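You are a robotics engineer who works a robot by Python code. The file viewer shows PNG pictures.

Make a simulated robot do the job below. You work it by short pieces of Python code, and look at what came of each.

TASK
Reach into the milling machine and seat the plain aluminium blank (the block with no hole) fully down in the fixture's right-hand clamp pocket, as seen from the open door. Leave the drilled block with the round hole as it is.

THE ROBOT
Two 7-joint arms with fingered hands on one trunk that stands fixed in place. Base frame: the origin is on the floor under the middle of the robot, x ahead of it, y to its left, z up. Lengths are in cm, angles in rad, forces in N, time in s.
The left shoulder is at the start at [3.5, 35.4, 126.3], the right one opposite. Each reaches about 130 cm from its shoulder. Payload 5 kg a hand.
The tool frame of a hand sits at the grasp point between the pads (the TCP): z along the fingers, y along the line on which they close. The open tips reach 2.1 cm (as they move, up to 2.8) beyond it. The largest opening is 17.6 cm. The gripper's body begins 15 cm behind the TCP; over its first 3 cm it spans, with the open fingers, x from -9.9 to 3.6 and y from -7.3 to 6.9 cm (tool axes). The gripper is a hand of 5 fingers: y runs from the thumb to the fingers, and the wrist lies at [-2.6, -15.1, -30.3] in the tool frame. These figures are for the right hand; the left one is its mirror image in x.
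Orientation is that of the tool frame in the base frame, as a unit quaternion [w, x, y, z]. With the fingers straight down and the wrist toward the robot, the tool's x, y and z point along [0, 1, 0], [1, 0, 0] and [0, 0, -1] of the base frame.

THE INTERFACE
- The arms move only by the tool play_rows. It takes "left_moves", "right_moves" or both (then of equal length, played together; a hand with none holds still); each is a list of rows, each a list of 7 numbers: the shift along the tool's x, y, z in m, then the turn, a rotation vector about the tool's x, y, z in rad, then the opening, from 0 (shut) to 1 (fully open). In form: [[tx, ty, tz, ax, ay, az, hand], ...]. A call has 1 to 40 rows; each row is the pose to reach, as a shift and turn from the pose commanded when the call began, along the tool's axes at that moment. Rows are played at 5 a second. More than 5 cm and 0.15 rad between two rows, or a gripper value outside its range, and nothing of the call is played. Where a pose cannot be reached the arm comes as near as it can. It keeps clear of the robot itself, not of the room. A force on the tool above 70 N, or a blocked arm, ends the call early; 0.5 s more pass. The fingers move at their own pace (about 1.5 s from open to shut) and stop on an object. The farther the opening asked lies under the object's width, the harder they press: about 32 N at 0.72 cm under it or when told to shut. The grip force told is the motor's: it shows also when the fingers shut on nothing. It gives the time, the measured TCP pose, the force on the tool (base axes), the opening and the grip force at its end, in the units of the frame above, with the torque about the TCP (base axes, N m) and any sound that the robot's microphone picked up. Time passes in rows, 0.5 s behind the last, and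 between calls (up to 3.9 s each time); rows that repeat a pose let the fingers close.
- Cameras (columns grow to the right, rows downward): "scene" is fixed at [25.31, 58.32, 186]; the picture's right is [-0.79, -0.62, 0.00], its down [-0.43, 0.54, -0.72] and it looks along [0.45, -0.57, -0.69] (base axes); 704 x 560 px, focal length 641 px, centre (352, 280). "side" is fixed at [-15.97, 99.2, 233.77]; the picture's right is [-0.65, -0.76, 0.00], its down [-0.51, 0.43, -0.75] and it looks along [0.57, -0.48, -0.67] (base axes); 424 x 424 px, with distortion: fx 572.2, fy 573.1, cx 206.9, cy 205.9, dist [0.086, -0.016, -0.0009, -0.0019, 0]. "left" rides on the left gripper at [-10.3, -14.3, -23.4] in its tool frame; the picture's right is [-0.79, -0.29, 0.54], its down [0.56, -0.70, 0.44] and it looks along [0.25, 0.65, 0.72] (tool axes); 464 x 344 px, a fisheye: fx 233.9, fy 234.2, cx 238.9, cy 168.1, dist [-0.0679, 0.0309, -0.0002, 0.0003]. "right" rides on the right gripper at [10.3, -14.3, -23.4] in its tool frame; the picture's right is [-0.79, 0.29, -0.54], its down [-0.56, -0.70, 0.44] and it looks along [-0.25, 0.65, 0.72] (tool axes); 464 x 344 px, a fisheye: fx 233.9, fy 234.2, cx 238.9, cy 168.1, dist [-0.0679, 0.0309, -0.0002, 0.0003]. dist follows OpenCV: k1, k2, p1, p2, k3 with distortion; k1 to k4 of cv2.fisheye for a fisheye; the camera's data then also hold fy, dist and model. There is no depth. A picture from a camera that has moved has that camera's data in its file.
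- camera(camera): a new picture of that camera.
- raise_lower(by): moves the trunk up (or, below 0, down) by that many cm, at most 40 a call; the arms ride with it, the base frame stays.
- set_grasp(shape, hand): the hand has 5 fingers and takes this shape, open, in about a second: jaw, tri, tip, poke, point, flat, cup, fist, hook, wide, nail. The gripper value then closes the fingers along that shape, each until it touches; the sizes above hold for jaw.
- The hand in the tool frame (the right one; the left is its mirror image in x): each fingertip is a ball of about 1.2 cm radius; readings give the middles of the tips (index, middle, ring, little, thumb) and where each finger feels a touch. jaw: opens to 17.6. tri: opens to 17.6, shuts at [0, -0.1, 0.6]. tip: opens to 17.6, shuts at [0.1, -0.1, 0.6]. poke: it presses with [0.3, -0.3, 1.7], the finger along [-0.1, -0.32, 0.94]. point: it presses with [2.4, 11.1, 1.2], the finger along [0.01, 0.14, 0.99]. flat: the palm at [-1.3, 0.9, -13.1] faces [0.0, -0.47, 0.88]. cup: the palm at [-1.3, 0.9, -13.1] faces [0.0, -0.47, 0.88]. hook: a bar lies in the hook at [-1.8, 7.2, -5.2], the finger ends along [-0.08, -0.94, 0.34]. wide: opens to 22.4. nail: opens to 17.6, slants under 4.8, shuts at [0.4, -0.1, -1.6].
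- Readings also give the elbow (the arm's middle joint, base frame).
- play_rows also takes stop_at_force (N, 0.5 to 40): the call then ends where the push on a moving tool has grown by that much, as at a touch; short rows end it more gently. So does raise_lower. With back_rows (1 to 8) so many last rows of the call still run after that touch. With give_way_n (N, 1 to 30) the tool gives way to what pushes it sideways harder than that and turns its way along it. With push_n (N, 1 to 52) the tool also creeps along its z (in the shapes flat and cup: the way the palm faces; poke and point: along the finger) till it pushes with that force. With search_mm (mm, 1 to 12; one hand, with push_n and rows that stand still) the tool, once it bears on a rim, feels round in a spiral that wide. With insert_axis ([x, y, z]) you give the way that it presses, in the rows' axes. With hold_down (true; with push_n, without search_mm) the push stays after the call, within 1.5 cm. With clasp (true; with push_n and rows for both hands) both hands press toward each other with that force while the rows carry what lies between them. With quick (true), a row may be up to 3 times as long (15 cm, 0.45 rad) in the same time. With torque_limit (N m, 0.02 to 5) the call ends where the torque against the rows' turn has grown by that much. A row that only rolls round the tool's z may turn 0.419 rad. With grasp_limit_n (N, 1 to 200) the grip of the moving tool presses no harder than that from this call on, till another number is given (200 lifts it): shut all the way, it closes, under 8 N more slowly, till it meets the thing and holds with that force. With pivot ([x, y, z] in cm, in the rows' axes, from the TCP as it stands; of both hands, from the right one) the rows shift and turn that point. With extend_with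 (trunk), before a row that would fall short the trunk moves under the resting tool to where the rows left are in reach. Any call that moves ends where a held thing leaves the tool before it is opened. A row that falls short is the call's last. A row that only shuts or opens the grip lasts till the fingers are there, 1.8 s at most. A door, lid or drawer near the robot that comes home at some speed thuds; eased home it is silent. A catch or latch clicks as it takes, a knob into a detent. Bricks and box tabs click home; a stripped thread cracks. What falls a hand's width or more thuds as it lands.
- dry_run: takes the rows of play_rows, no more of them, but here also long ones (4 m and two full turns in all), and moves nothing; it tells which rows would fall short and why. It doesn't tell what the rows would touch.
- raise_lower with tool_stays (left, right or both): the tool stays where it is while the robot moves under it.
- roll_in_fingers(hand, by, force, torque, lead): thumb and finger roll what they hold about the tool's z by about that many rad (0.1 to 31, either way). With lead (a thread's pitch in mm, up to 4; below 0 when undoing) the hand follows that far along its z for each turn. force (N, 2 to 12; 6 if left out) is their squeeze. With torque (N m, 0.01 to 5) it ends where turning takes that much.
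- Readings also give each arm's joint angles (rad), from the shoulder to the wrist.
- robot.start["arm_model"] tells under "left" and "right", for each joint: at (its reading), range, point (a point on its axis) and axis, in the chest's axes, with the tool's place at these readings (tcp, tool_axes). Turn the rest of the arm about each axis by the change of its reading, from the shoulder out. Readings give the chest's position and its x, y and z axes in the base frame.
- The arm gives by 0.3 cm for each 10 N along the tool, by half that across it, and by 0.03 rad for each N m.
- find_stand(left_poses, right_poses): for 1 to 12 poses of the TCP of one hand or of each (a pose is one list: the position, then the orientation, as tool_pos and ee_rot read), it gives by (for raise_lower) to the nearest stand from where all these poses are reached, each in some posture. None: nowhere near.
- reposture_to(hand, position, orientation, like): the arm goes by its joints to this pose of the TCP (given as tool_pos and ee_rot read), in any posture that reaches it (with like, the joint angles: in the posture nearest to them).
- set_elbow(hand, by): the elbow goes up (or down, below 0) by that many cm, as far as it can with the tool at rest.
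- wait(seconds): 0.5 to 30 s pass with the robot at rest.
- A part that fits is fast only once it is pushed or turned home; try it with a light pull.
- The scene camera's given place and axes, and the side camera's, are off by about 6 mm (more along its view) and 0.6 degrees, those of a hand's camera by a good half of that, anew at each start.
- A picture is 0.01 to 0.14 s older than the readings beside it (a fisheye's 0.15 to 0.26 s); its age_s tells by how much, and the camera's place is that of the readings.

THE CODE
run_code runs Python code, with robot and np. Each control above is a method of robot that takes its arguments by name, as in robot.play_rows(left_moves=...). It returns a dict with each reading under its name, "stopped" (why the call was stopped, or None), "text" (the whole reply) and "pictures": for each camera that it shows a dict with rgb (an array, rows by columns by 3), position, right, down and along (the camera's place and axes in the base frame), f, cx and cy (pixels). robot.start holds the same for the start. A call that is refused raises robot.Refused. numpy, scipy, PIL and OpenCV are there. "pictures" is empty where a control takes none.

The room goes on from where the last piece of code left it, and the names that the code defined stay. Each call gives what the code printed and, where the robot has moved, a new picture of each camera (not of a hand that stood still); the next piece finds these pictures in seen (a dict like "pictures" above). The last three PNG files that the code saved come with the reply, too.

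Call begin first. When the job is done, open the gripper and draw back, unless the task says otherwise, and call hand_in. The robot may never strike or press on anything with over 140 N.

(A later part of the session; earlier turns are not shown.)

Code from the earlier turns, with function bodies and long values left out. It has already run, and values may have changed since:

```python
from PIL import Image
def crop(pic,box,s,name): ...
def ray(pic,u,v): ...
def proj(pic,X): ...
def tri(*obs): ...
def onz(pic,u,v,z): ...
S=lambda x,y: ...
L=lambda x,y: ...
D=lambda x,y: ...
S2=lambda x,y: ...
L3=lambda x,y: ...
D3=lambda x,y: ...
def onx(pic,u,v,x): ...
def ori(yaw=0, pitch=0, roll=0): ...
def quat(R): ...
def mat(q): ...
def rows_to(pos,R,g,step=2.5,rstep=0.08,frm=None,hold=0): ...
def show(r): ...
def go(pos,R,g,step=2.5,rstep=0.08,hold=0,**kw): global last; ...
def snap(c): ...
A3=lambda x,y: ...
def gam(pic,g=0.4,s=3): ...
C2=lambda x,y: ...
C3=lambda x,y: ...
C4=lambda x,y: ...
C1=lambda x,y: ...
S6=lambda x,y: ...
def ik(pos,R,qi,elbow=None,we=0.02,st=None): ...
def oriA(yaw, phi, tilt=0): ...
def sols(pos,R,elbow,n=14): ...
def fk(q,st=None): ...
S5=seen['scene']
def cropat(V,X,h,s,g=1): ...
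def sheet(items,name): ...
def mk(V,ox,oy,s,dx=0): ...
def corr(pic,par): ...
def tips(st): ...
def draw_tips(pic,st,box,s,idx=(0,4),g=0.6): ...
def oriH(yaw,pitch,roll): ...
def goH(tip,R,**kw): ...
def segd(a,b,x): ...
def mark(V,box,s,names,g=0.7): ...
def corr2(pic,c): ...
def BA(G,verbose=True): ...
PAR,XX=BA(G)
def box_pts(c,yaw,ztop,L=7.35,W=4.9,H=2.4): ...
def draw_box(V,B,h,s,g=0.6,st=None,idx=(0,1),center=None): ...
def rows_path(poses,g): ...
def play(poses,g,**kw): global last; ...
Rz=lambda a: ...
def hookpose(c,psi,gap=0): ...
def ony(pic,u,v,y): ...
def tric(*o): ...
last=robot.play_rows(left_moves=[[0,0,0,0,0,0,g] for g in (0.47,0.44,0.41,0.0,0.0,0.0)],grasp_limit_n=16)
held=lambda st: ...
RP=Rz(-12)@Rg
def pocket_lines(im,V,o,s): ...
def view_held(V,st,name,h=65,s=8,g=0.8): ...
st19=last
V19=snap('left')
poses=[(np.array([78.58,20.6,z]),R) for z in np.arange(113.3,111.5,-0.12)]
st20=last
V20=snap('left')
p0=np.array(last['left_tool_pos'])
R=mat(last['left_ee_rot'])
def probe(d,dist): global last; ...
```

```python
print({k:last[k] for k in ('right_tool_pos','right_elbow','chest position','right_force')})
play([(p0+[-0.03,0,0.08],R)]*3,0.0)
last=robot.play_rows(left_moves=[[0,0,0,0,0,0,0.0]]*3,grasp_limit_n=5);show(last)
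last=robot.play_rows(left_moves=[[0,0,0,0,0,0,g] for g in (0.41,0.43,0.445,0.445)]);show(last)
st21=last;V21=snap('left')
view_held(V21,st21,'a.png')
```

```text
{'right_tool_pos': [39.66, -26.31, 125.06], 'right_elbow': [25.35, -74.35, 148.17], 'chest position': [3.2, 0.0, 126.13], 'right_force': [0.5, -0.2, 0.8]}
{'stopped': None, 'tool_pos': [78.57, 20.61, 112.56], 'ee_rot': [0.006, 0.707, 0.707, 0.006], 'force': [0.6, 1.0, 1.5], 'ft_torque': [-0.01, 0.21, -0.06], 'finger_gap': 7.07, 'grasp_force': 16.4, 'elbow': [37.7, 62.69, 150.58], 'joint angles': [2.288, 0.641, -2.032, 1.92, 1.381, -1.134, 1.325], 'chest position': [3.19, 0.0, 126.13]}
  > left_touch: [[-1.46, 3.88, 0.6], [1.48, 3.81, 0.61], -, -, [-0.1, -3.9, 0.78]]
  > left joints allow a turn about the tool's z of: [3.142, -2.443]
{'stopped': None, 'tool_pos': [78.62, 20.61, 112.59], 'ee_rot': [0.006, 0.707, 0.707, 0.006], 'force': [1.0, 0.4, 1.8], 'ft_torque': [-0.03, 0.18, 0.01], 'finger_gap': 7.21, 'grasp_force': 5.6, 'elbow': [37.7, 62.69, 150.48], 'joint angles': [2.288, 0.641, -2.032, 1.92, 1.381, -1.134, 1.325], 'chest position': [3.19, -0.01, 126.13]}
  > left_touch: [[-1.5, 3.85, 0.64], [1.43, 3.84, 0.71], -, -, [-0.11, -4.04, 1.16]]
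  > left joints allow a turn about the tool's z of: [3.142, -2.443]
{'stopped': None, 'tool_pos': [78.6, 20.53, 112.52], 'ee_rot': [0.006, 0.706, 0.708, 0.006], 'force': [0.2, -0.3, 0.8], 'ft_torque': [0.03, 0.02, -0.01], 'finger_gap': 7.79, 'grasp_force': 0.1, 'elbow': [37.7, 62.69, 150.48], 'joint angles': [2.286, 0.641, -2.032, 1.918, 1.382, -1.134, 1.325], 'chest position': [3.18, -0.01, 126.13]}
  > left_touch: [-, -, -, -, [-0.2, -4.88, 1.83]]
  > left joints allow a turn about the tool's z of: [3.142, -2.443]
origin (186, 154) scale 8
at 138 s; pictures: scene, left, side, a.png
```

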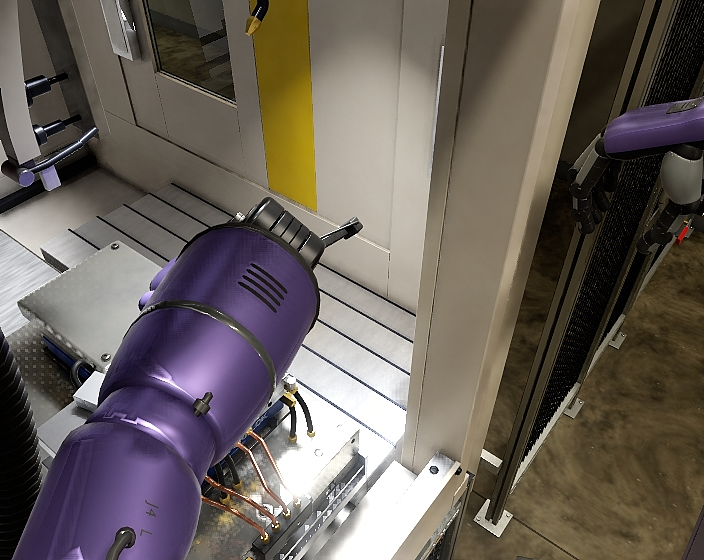

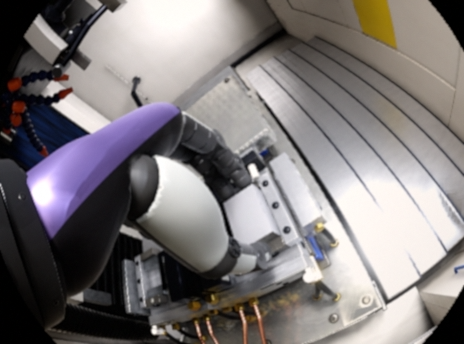

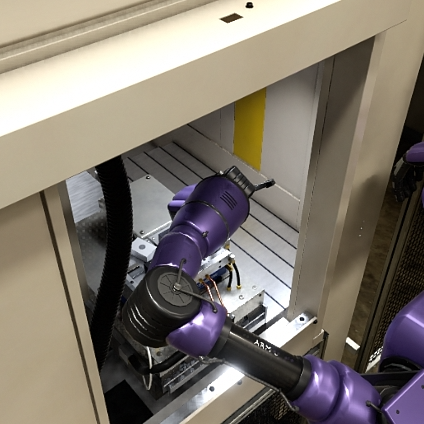

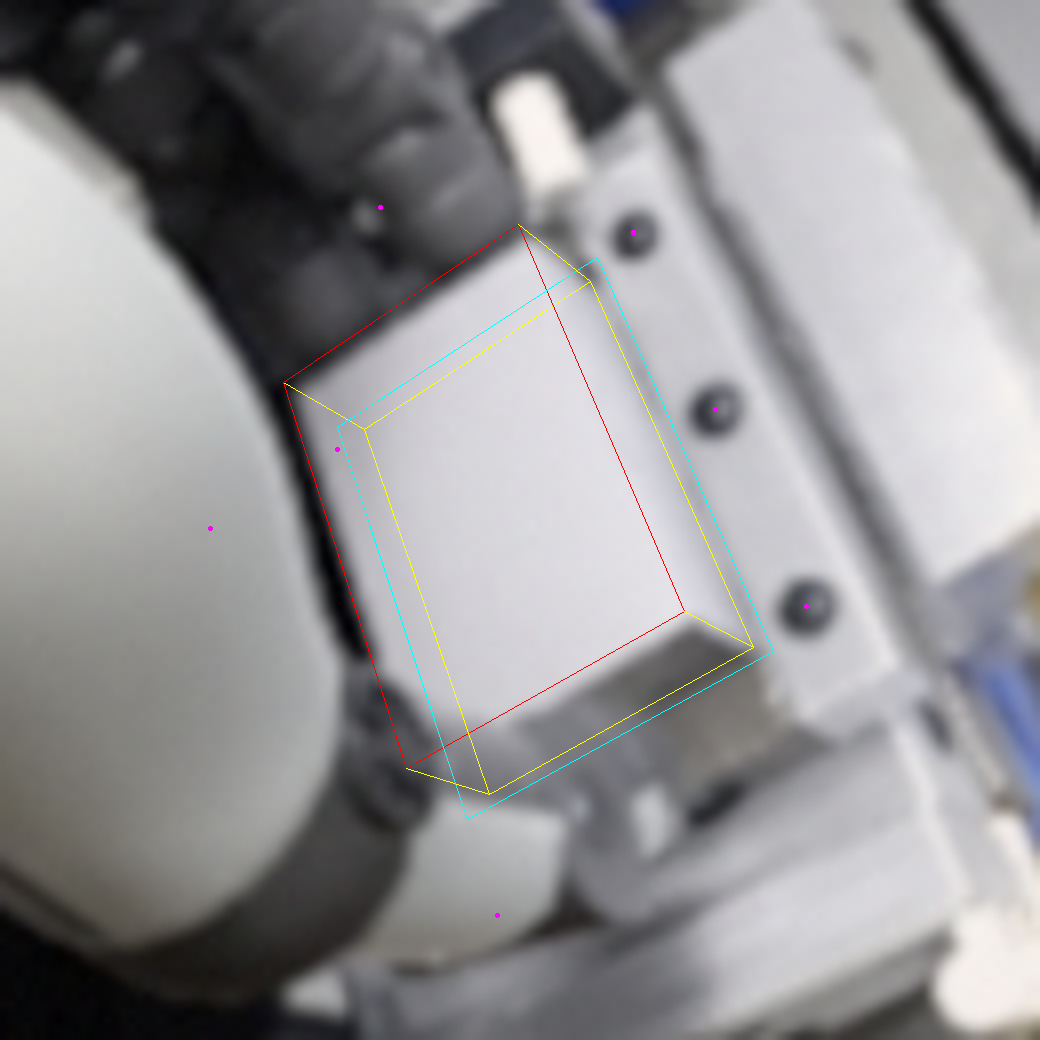

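```python
p=np.array(last['left_tool_pos']);R=mat(last['left_ee_rot'])
go(p+[0,0,2.6],R,0.445,step=0.4,stop_at_force=5)
go(p+[0,0,6],R,0.5,step=1)
go([77,27,118.5],ori(0,3),0.5,step=1.5,hold=2)
V22=snap('left')
Bs=box_pts([78.7,20.62],0,112.3,L=7.5,W=5.0,H=2.45)
draw_box(V22,Bs,55,9,g=0.9).save('a.png')
cropat(corr(V22,PAR),Bs.mean(0),55,9,1.2)[0].save('b.png')
```

```text
{'stopped': None, 'tool_pos': [78.62, 20.78, 115.12], 'ee_rot': [0.006, 0.706, 0.708, 0.006], 'force': [0.3, -0.1, 0.2], 'ft_torque': [0.01, -0.01, 0.01], 'finger_gap': 7.92, 'grasp_force': 0.1, 'elbow': [37.48, 62.71, 151.07], 'joint angles': [2.306, 0.642, -2.005, 1.899, 1.419, -1.161, 1.292], 'chest position': [3.19, -0.01, 126.13]}
  > left joints allow a turn about the tool's z of: [2.793, -2.443]
{'stopped': None, 'tool_pos': [78.56, 20.33, 118.52], 'ee_rot': [0.006, 0.706, 0.708, 0.006], 'force': [-0.2, 1.1, -0.3], 'ft_torque': [0.04, 0.03, 0.01], 'finger_gap': 8.76, 'grasp_force': 0.1, 'elbow': [36.76, 62.67, 152.44], 'joint angles': [2.335, 0.634, -1.983, 1.868, 1.471, -1.187, 1.25], 'chest position': [3.22, -0.06, 126.32]}
  > left joints allow a turn about the tool's z of: [2.618, -2.269]
{'stopped': None, 'tool_pos': [77.03, 27.02, 118.33], 'ee_rot': [0.021, 0.708, 0.706, 0.019], 'force': [0.5, 0.2, 0.4], 'ft_torque': [0.06, 0.09, 0.01], 'finger_gap': 8.76, 'grasp_force': 0.1, 'elbow': [32.47, 68.28, 150.54], 'joint angles': [2.377, 0.778, -2.016, 1.967, 1.421, -1.168, 1.213], 'chest position': [3.36, -0.02, 126.1]}
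  > left joints allow a turn about the tool's z of: [3.316, -2.443]
origin (248, 147) scale 9
at 142 s; pictures: scene, left, side, a.png, b.png
```

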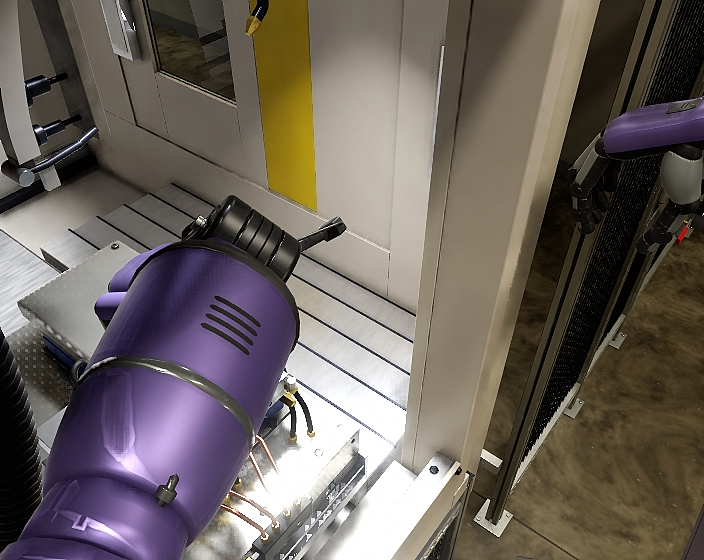

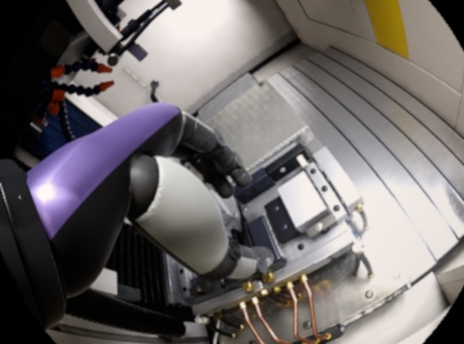

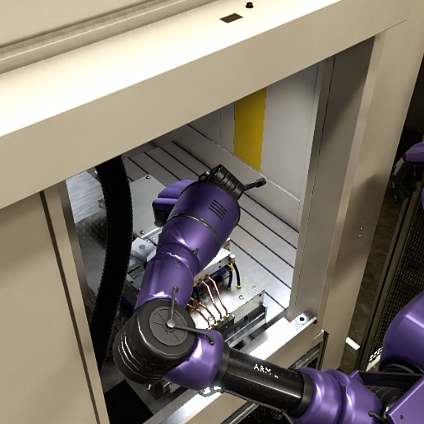

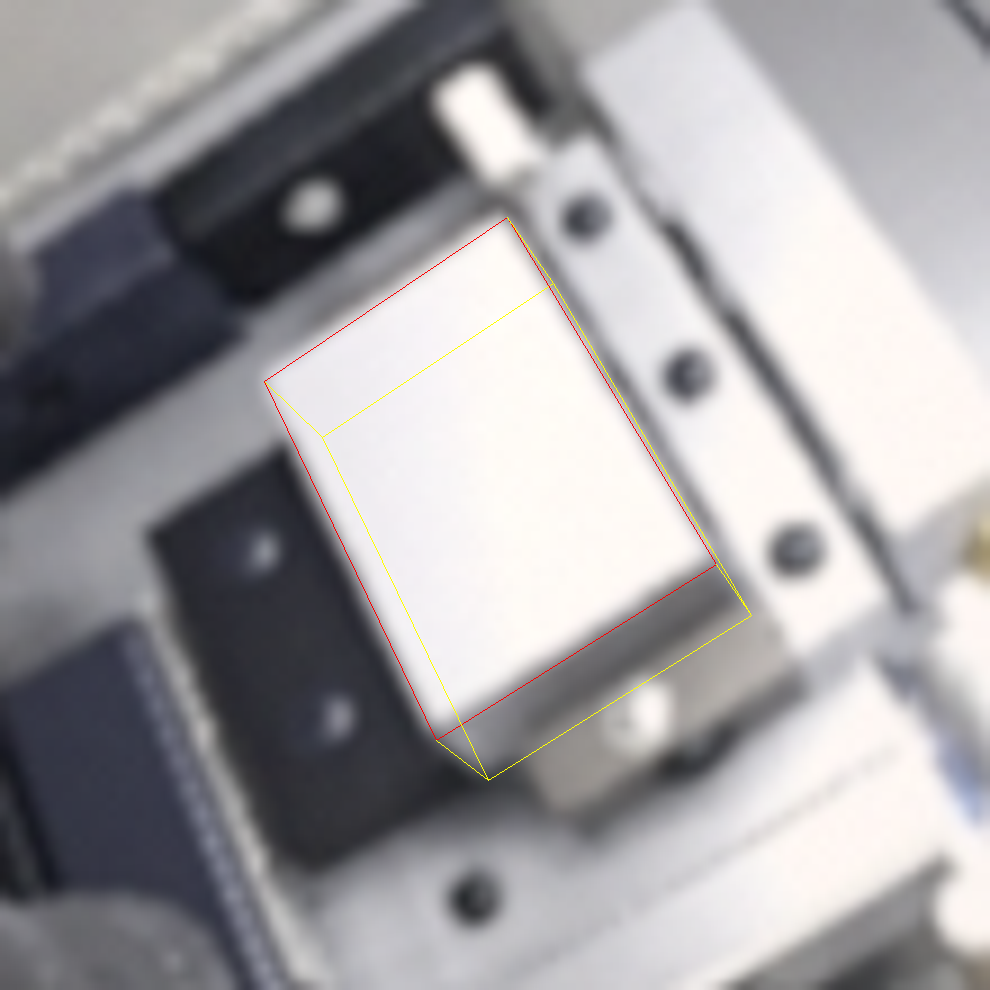

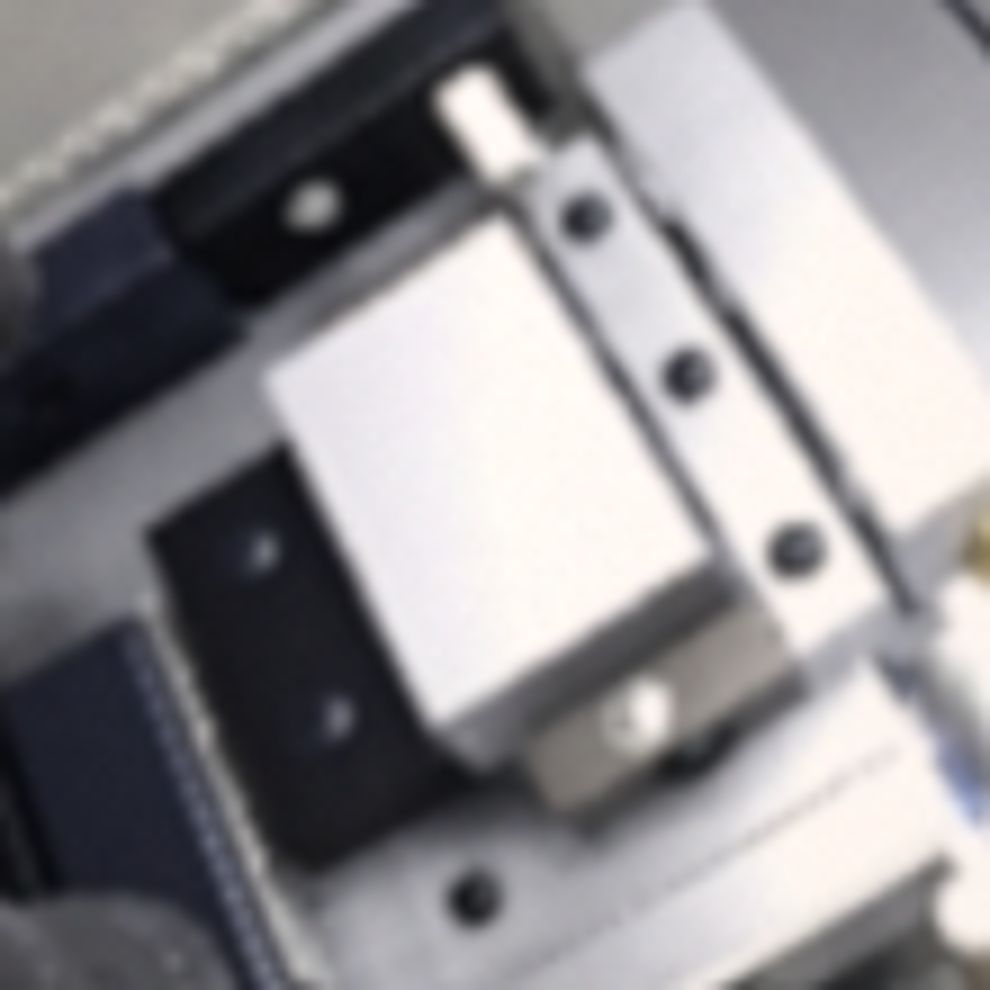

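```python
last=robot.set_elbow(hand='left',by=7);show(last)
go([78,22,121],ori(0,6),0.5,step=1.5)
last=robot.set_grasp(shape='poke',hand='left');last=robot.wait(seconds=1);print(last['left_fingertips'],last['left_finger_gap'])
go([78,21,118],ori(0,10),1.0,step=1,hold=3);print(last['left_fingertips'],tips(last).round(2))
```

```text
{'stopped': None, 'tool_pos': [77.15, 27.02, 118.37], 'ee_rot': [0.021, 0.708, 0.706, 0.019], 'force': [0.4, -0.4, 0.6], 'ft_torque': [-0.04, 0.02, -0.01], 'finger_gap': 8.77, 'grasp_force': 0.1, 'elbow': [29.4, 65.08, 156.71], 'joint angles': [2.553, 0.695, -2.255, 1.967, 1.508, -1.0, 1.236], 'chest position': [3.34, 0.09, 126.16]}
{'stopped': None, 'tool_pos': [77.89, 21.96, 121.09], 'ee_rot': [0.033, 0.707, 0.705, 0.039], 'force': [1.4, -0.7, 0.3], 'ft_torque': [0.11, -0.05, 0.01], 'finger_gap': 8.77, 'grasp_force': 0.0, 'elbow': [31.96, 62.04, 157.25], 'joint angles': [2.512, 0.625, -2.154, 1.941, 1.471, -1.063, 1.306], 'chest position': [3.33, -0.01, 126.23]}
  > left joints allow a turn about the tool's z of: [3.316, -2.443]
[[-0.44, 0.17, 0.58], [1.55, -0.74, -8.21], [4.44, -1.31, -9.58], [6.47, -1.42, -10.81], [-1.01, -0.53, -7.21]] 0.01
{'stopped': None, 'tool_pos': [78.13, 21.08, 117.91], 'ee_rot': [0.06, 0.705, 0.704, 0.061], 'force': [-0.1, -0.4, -0.1], 'ft_torque': [0.0, -0.01, 0.0], 'finger_gap': 0.01, 'grasp_force': 0.1, 'elbow': [32.89, 62.14, 157.07], 'joint angles': [2.494, 0.623, -2.187, 2.025, 1.304, -1.026, 1.468], 'chest position': [3.33, 0.02, 126.23]}
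  > left joints allow a turn about the tool's z of: [3.665, -2.443]
[[-0.44, 0.17, 0.58], [1.55, -0.74, -8.21], [4.44, -1.31, -9.58], [6.47, -1.42, -10.81], [-1.01, -0.53, -7.21]] [[ 78.4   20.64 117.37]
 [ 76.    22.62 125.88]
 [ 75.21  25.51 127.13]
 [ 74.9   27.54 128.33]
 [ 76.38  20.06 124.92]]
at 149 s; pictures: scene, left, side
```

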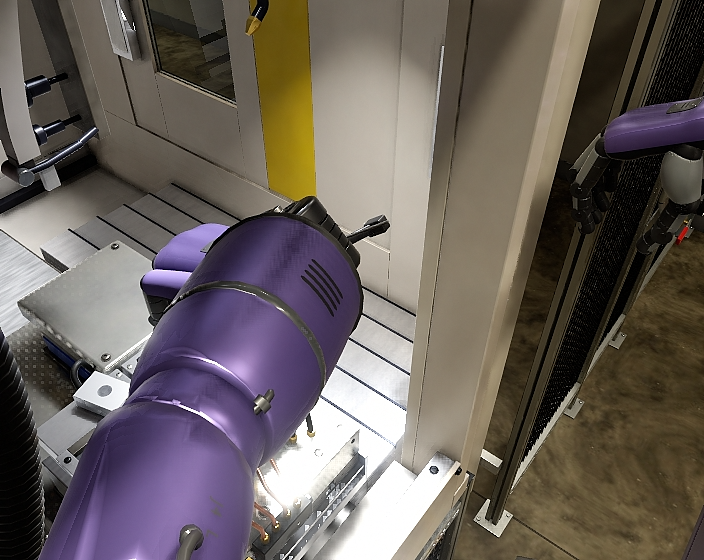

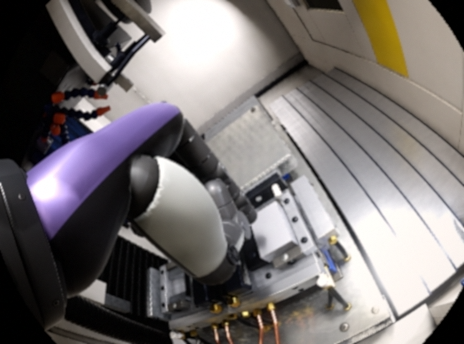

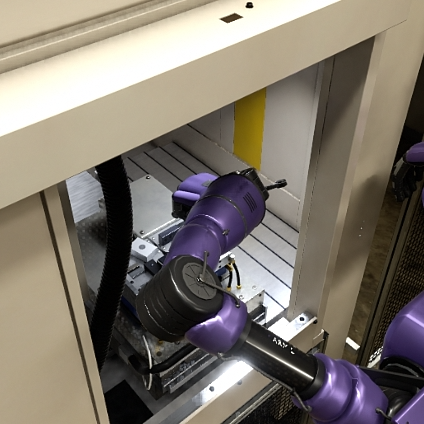

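```python
RK=ori(0,10);TI=np.array(last['left_fingertips'][0])
def quiet(pos,R,g,step,hold=0,**kw):
    global last
    last=robot.play_rows(left_moves=rows_to(pos,R,g,step,hold=hold),**kw)
    for l in last['text'].split('\n'):
        if 'lean' in l or 'sound' in l: print('  >',l)
def press(x,y,f=6):
    quiet(np.array([x,y,114.4])-RK@TI,RK,1.0,1.0,stop_at_force=6)
    quiet(np.array([x,y,112.6])-RK@TI,RK,1.0,0.1,stop_at_force=f)
    print((x,y),(last['stopped'] or 'no stop')[:17],'tip',tips(last)[0].round(2),'F',last['left_force'],[l for l in last['text'].split('\n') if l.startswith('left_touch')])
    quiet(np.array([x,y,114.6])-RK@TI,RK,1.0,0.6)
for xy in [(78.8,20.6),(81.4,19.3),(81.4,21.9),(76.3,21.9),(76.3,19.3)]: press(*xy)
go([76,24,119],RK,1.0,step=1.2)
```

```text
(78.8, 20.6) stopped in row 17 tip [ 78.66  20.46 113.26] F [-0.6, -0.2, 1.3] ['left_touch: [[-0.88, 0.57, 2.0], -, -, -, -]']
(81.4, 19.3) stopped in row 18 tip [ 80.97  19.3  113.21] F [0.3, -0.1, 0.4] []
(81.4, 21.9) stopped in row 16 tip [ 81.13  21.89 113.46] F [0.2, -0.8, 0.7] ['left_touch: [[-0.92, 0.54, 1.91], -, -, -, -]']
(76.3, 21.9) stopped in row 17 tip [ 76.43  21.88 113.35] F [-1.2, 0.2, 3.2] ['left_touch: [[-0.82, 0.69, 1.97], -, -, -, -]']
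(76.3, 19.3) stopped in row 16 tip [ 76.44  19.41 113.3 ] F [0.0, 1.3, 1.5] ['left_touch: [[-0.92, 0.56, 2.01], -, -, -, -]']
{'stopped': None, 'tool_pos': [76.14, 23.88, 118.91], 'ee_rot': [0.064, 0.705, 0.704, 0.057], 'force': [-0.5, 0.3, 0.6], 'ft_torque': [-0.02, -0.02, -0.03], 'finger_gap': 0.01, 'grasp_force': 0.1, 'elbow': [31.36, 66.12, 154.3], 'joint angles': [2.473, 0.728, -2.114, 2.073, 1.302, -1.096, 1.41], 'chest position': [3.28, 0.0, 126.18]}
  > left joints allow a turn about the tool's z of: [3.665, -2.269]
at 185 s; pictures: scene, right, left, side
```

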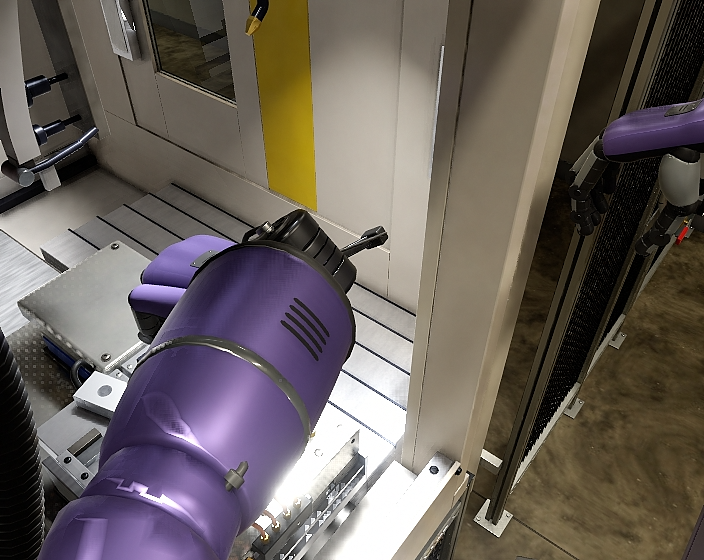

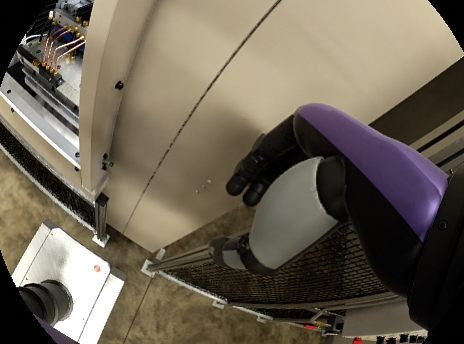

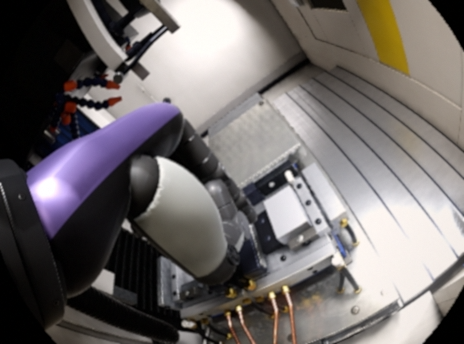

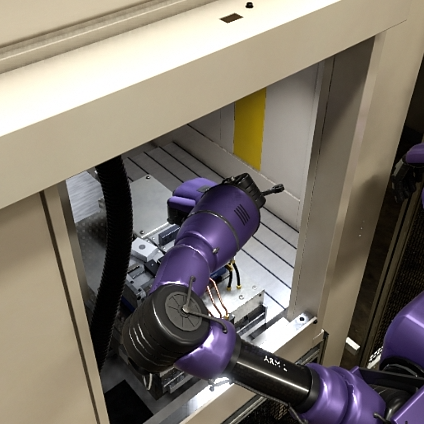

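```python
go([62,29,125],ori(0,4),1.0,step=2)
go([49,40,126],ori(),1.0,step=2)
print(robot.dry_run(left_moves=rows_to([41,41,130],ori(),1))['text'])
SF=snap('scene')
Bs=box_pts([78.8,20.62],0,112.2,L=7.5,W=5.0,H=2.4)
sheet([draw_box(SF,Bs,40,9,g=1.5),cropat(corr(SF,PAR),Bs.mean(0),40,9,1.5)[0]],'a.png')
sheet([Image.fromarray(s['rgb']).crop((30,340,200,520)).resize((680,720),Image.BICUBIC) for s in (S5,SF)],'b.png')
```

```text
{'stopped': None, 'tool_pos': [61.86, 29.0, 125.07], 'ee_rot': [0.028, 0.706, 0.707, 0.03], 'force': [-0.5, -0.1, -1.0], 'ft_torque': [-0.02, 0.01, -0.03], 'finger_gap': 0.01, 'grasp_force': 0.1, 'elbow': [22.36, 73.16, 152.98], 'joint angles': [2.635, 0.923, -1.997, 2.248, 1.559, -1.309, 1.293], 'chest position': [3.28, 0.0, 126.16]}
  > left joints allow a turn about the tool's z of: [3.84, -2.269]
{'stopped': None, 'tool_pos': [49.05, 39.93, 126.08], 'ee_rot': [0.002, 0.706, 0.708, -0.003], 'force': [0.4, 0.5, -0.1], 'ft_torque': [0.0, 0.06, -0.02], 'finger_gap': 0.01, 'grasp_force': 0.0, 'elbow': [13.68, 82.35, 140.87], 'joint angles': [2.665, 1.274, -1.801, 2.388, 1.74, -1.578, 1.105], 'chest position': [3.31, -0.07, 126.27]}
  > left joints allow a turn about the tool's z of: [3.84, -2.269]
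every row is in reach
left fingertips at the last pose, as now bent (base frame): [[41.1, 40.6, 129.6], [40.4, 42.5, 138.4], [39.8, 45.3, 139.9], [39.6, 47.4, 141.1], [40.5, 39.9, 137.4]]
origin (187, 315) scale 9
at 189 s; pictures: scene, left, side, a.png, b.png
```

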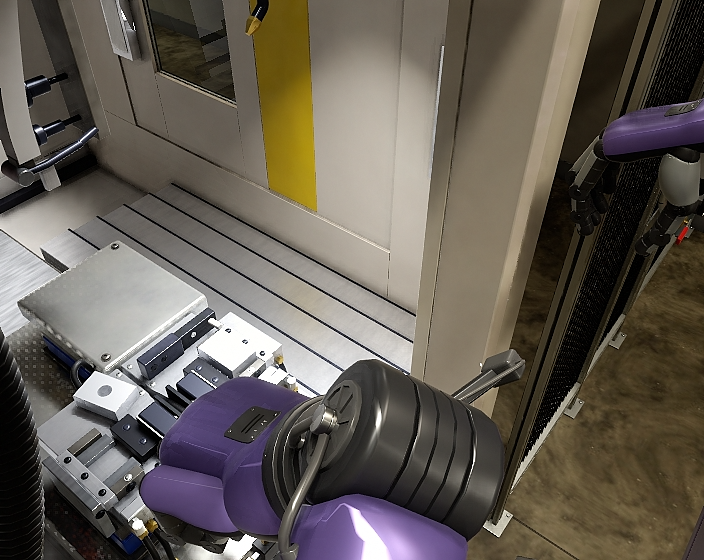

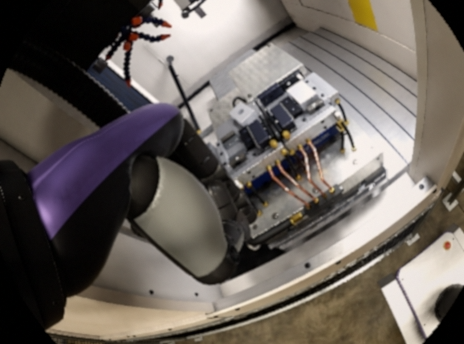

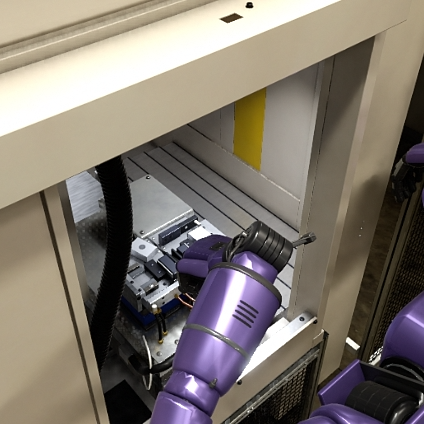

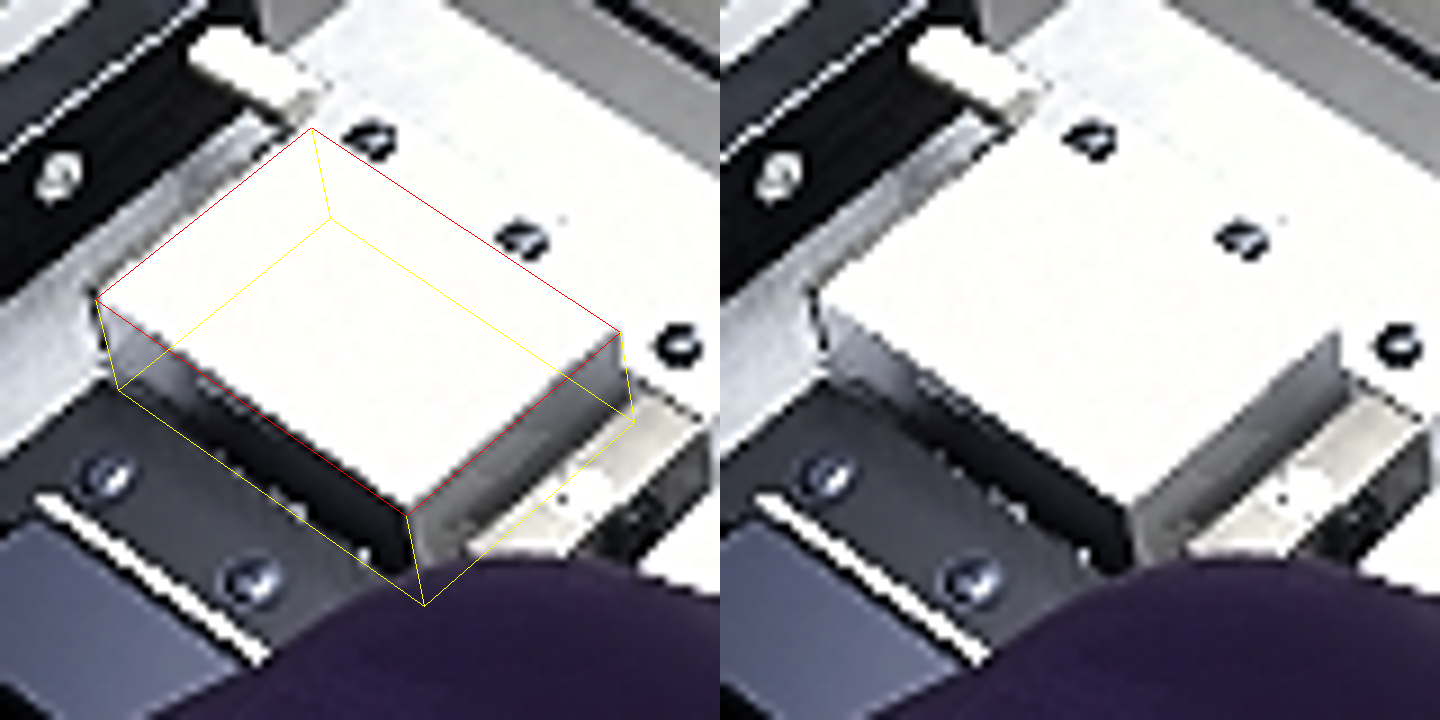

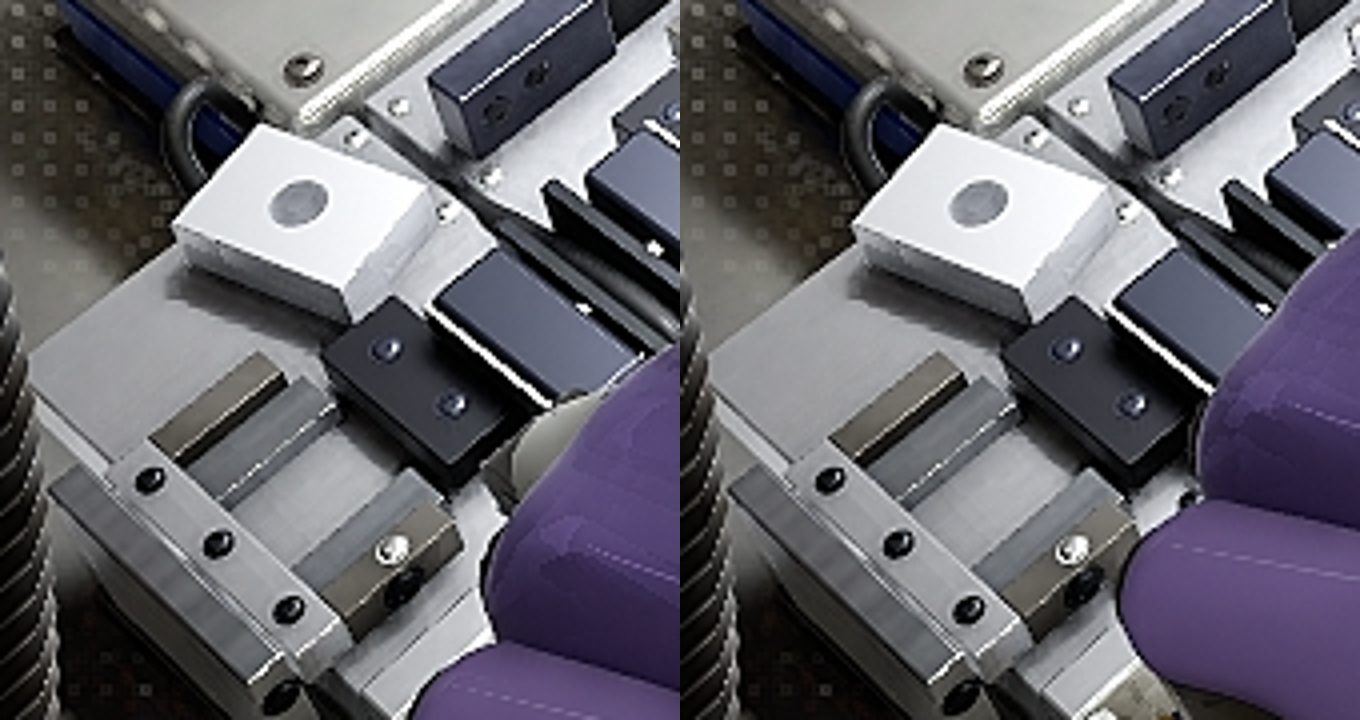

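```python
go([42,41,130],ori(),1.0,step=1.5)
last=robot.set_grasp(shape='jaw',hand='left');last=robot.wait(seconds=2);show(last)
print({k:last[k] for k in ('right_tool_pos','right_elbow','right_force')})
crop(snap('scene'),(10,230,330,540),3,'a.png')
```

```text
{'stopped': None, 'tool_pos': [42.02, 41.01, 130.07], 'ee_rot': [-0.004, 0.706, 0.708, 0.001], 'force': [-0.2, 0.2, -1.4], 'ft_torque': [0.0, 0.0, 0.03], 'finger_gap': 0.01, 'grasp_force': 0.1, 'elbow': [11.35, 82.81, 140.52], 'joint angles': [2.712, 1.309, -1.635, 2.405, 1.901, -1.726, 1.115], 'chest position': [3.21, 0.0, 126.26]}
  > left joints allow a turn about the tool's z of: [3.665, -2.094]
{'stopped': None, 'tool_pos': [42.01, 40.97, 130.13], 'ee_rot': [-0.007, 0.707, 0.707, 0.001], 'force': [-0.2, 0.1, -0.1], 'ft_torque': [0.02, 0.0, 0.02], 'finger_gap': 17.06, 'grasp_force': 0.0, 'elbow': [11.6, 82.54, 140.79], 'joint angles': [2.712, 1.304, -1.637, 2.403, 1.902, -1.728, 1.114], 'chest position': [3.21, 0.0, 126.26]}
{'right_tool_pos': [39.76, -26.69, 124.49], 'right_elbow': [25.62, -75.01, 147.78], 'right_force': [0.4, 1.0, -0.3]}
at 194 s; pictures: scene, left, side, a.png
```

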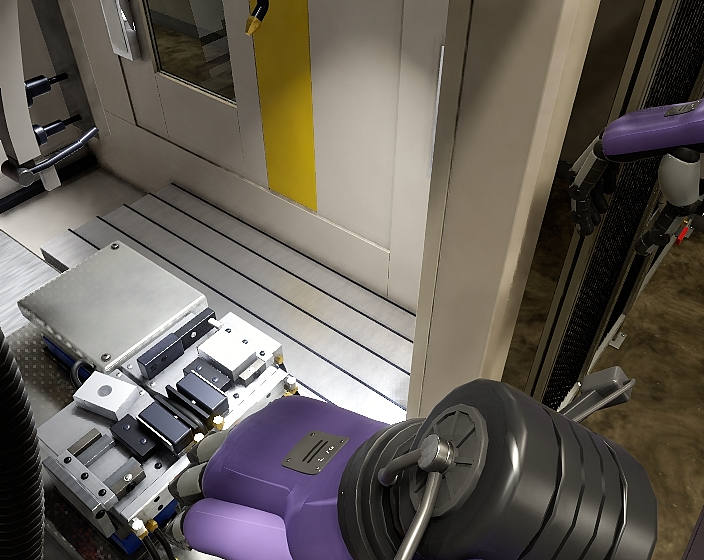

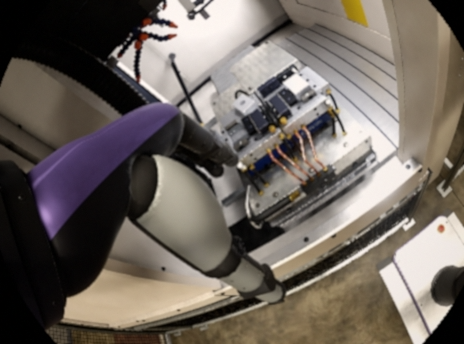

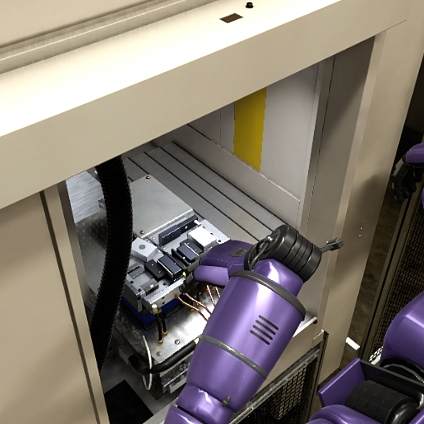

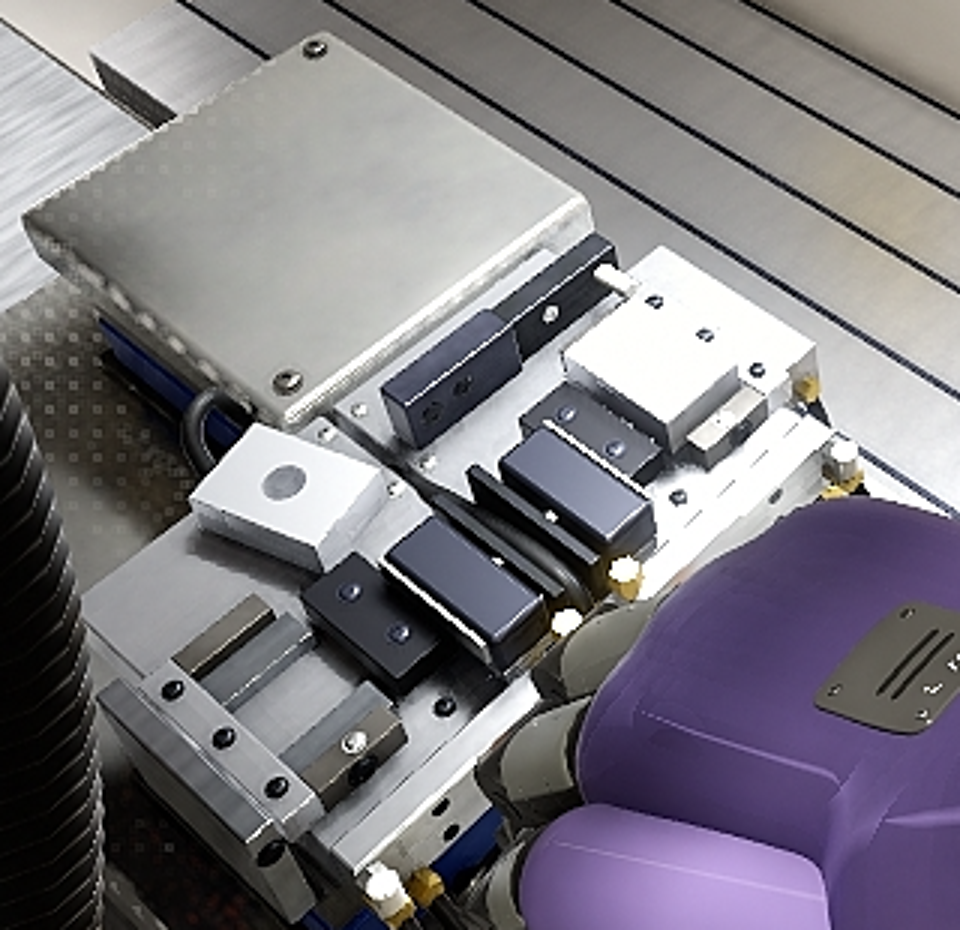

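Request:
hand_in()

```text
Handed in.
```

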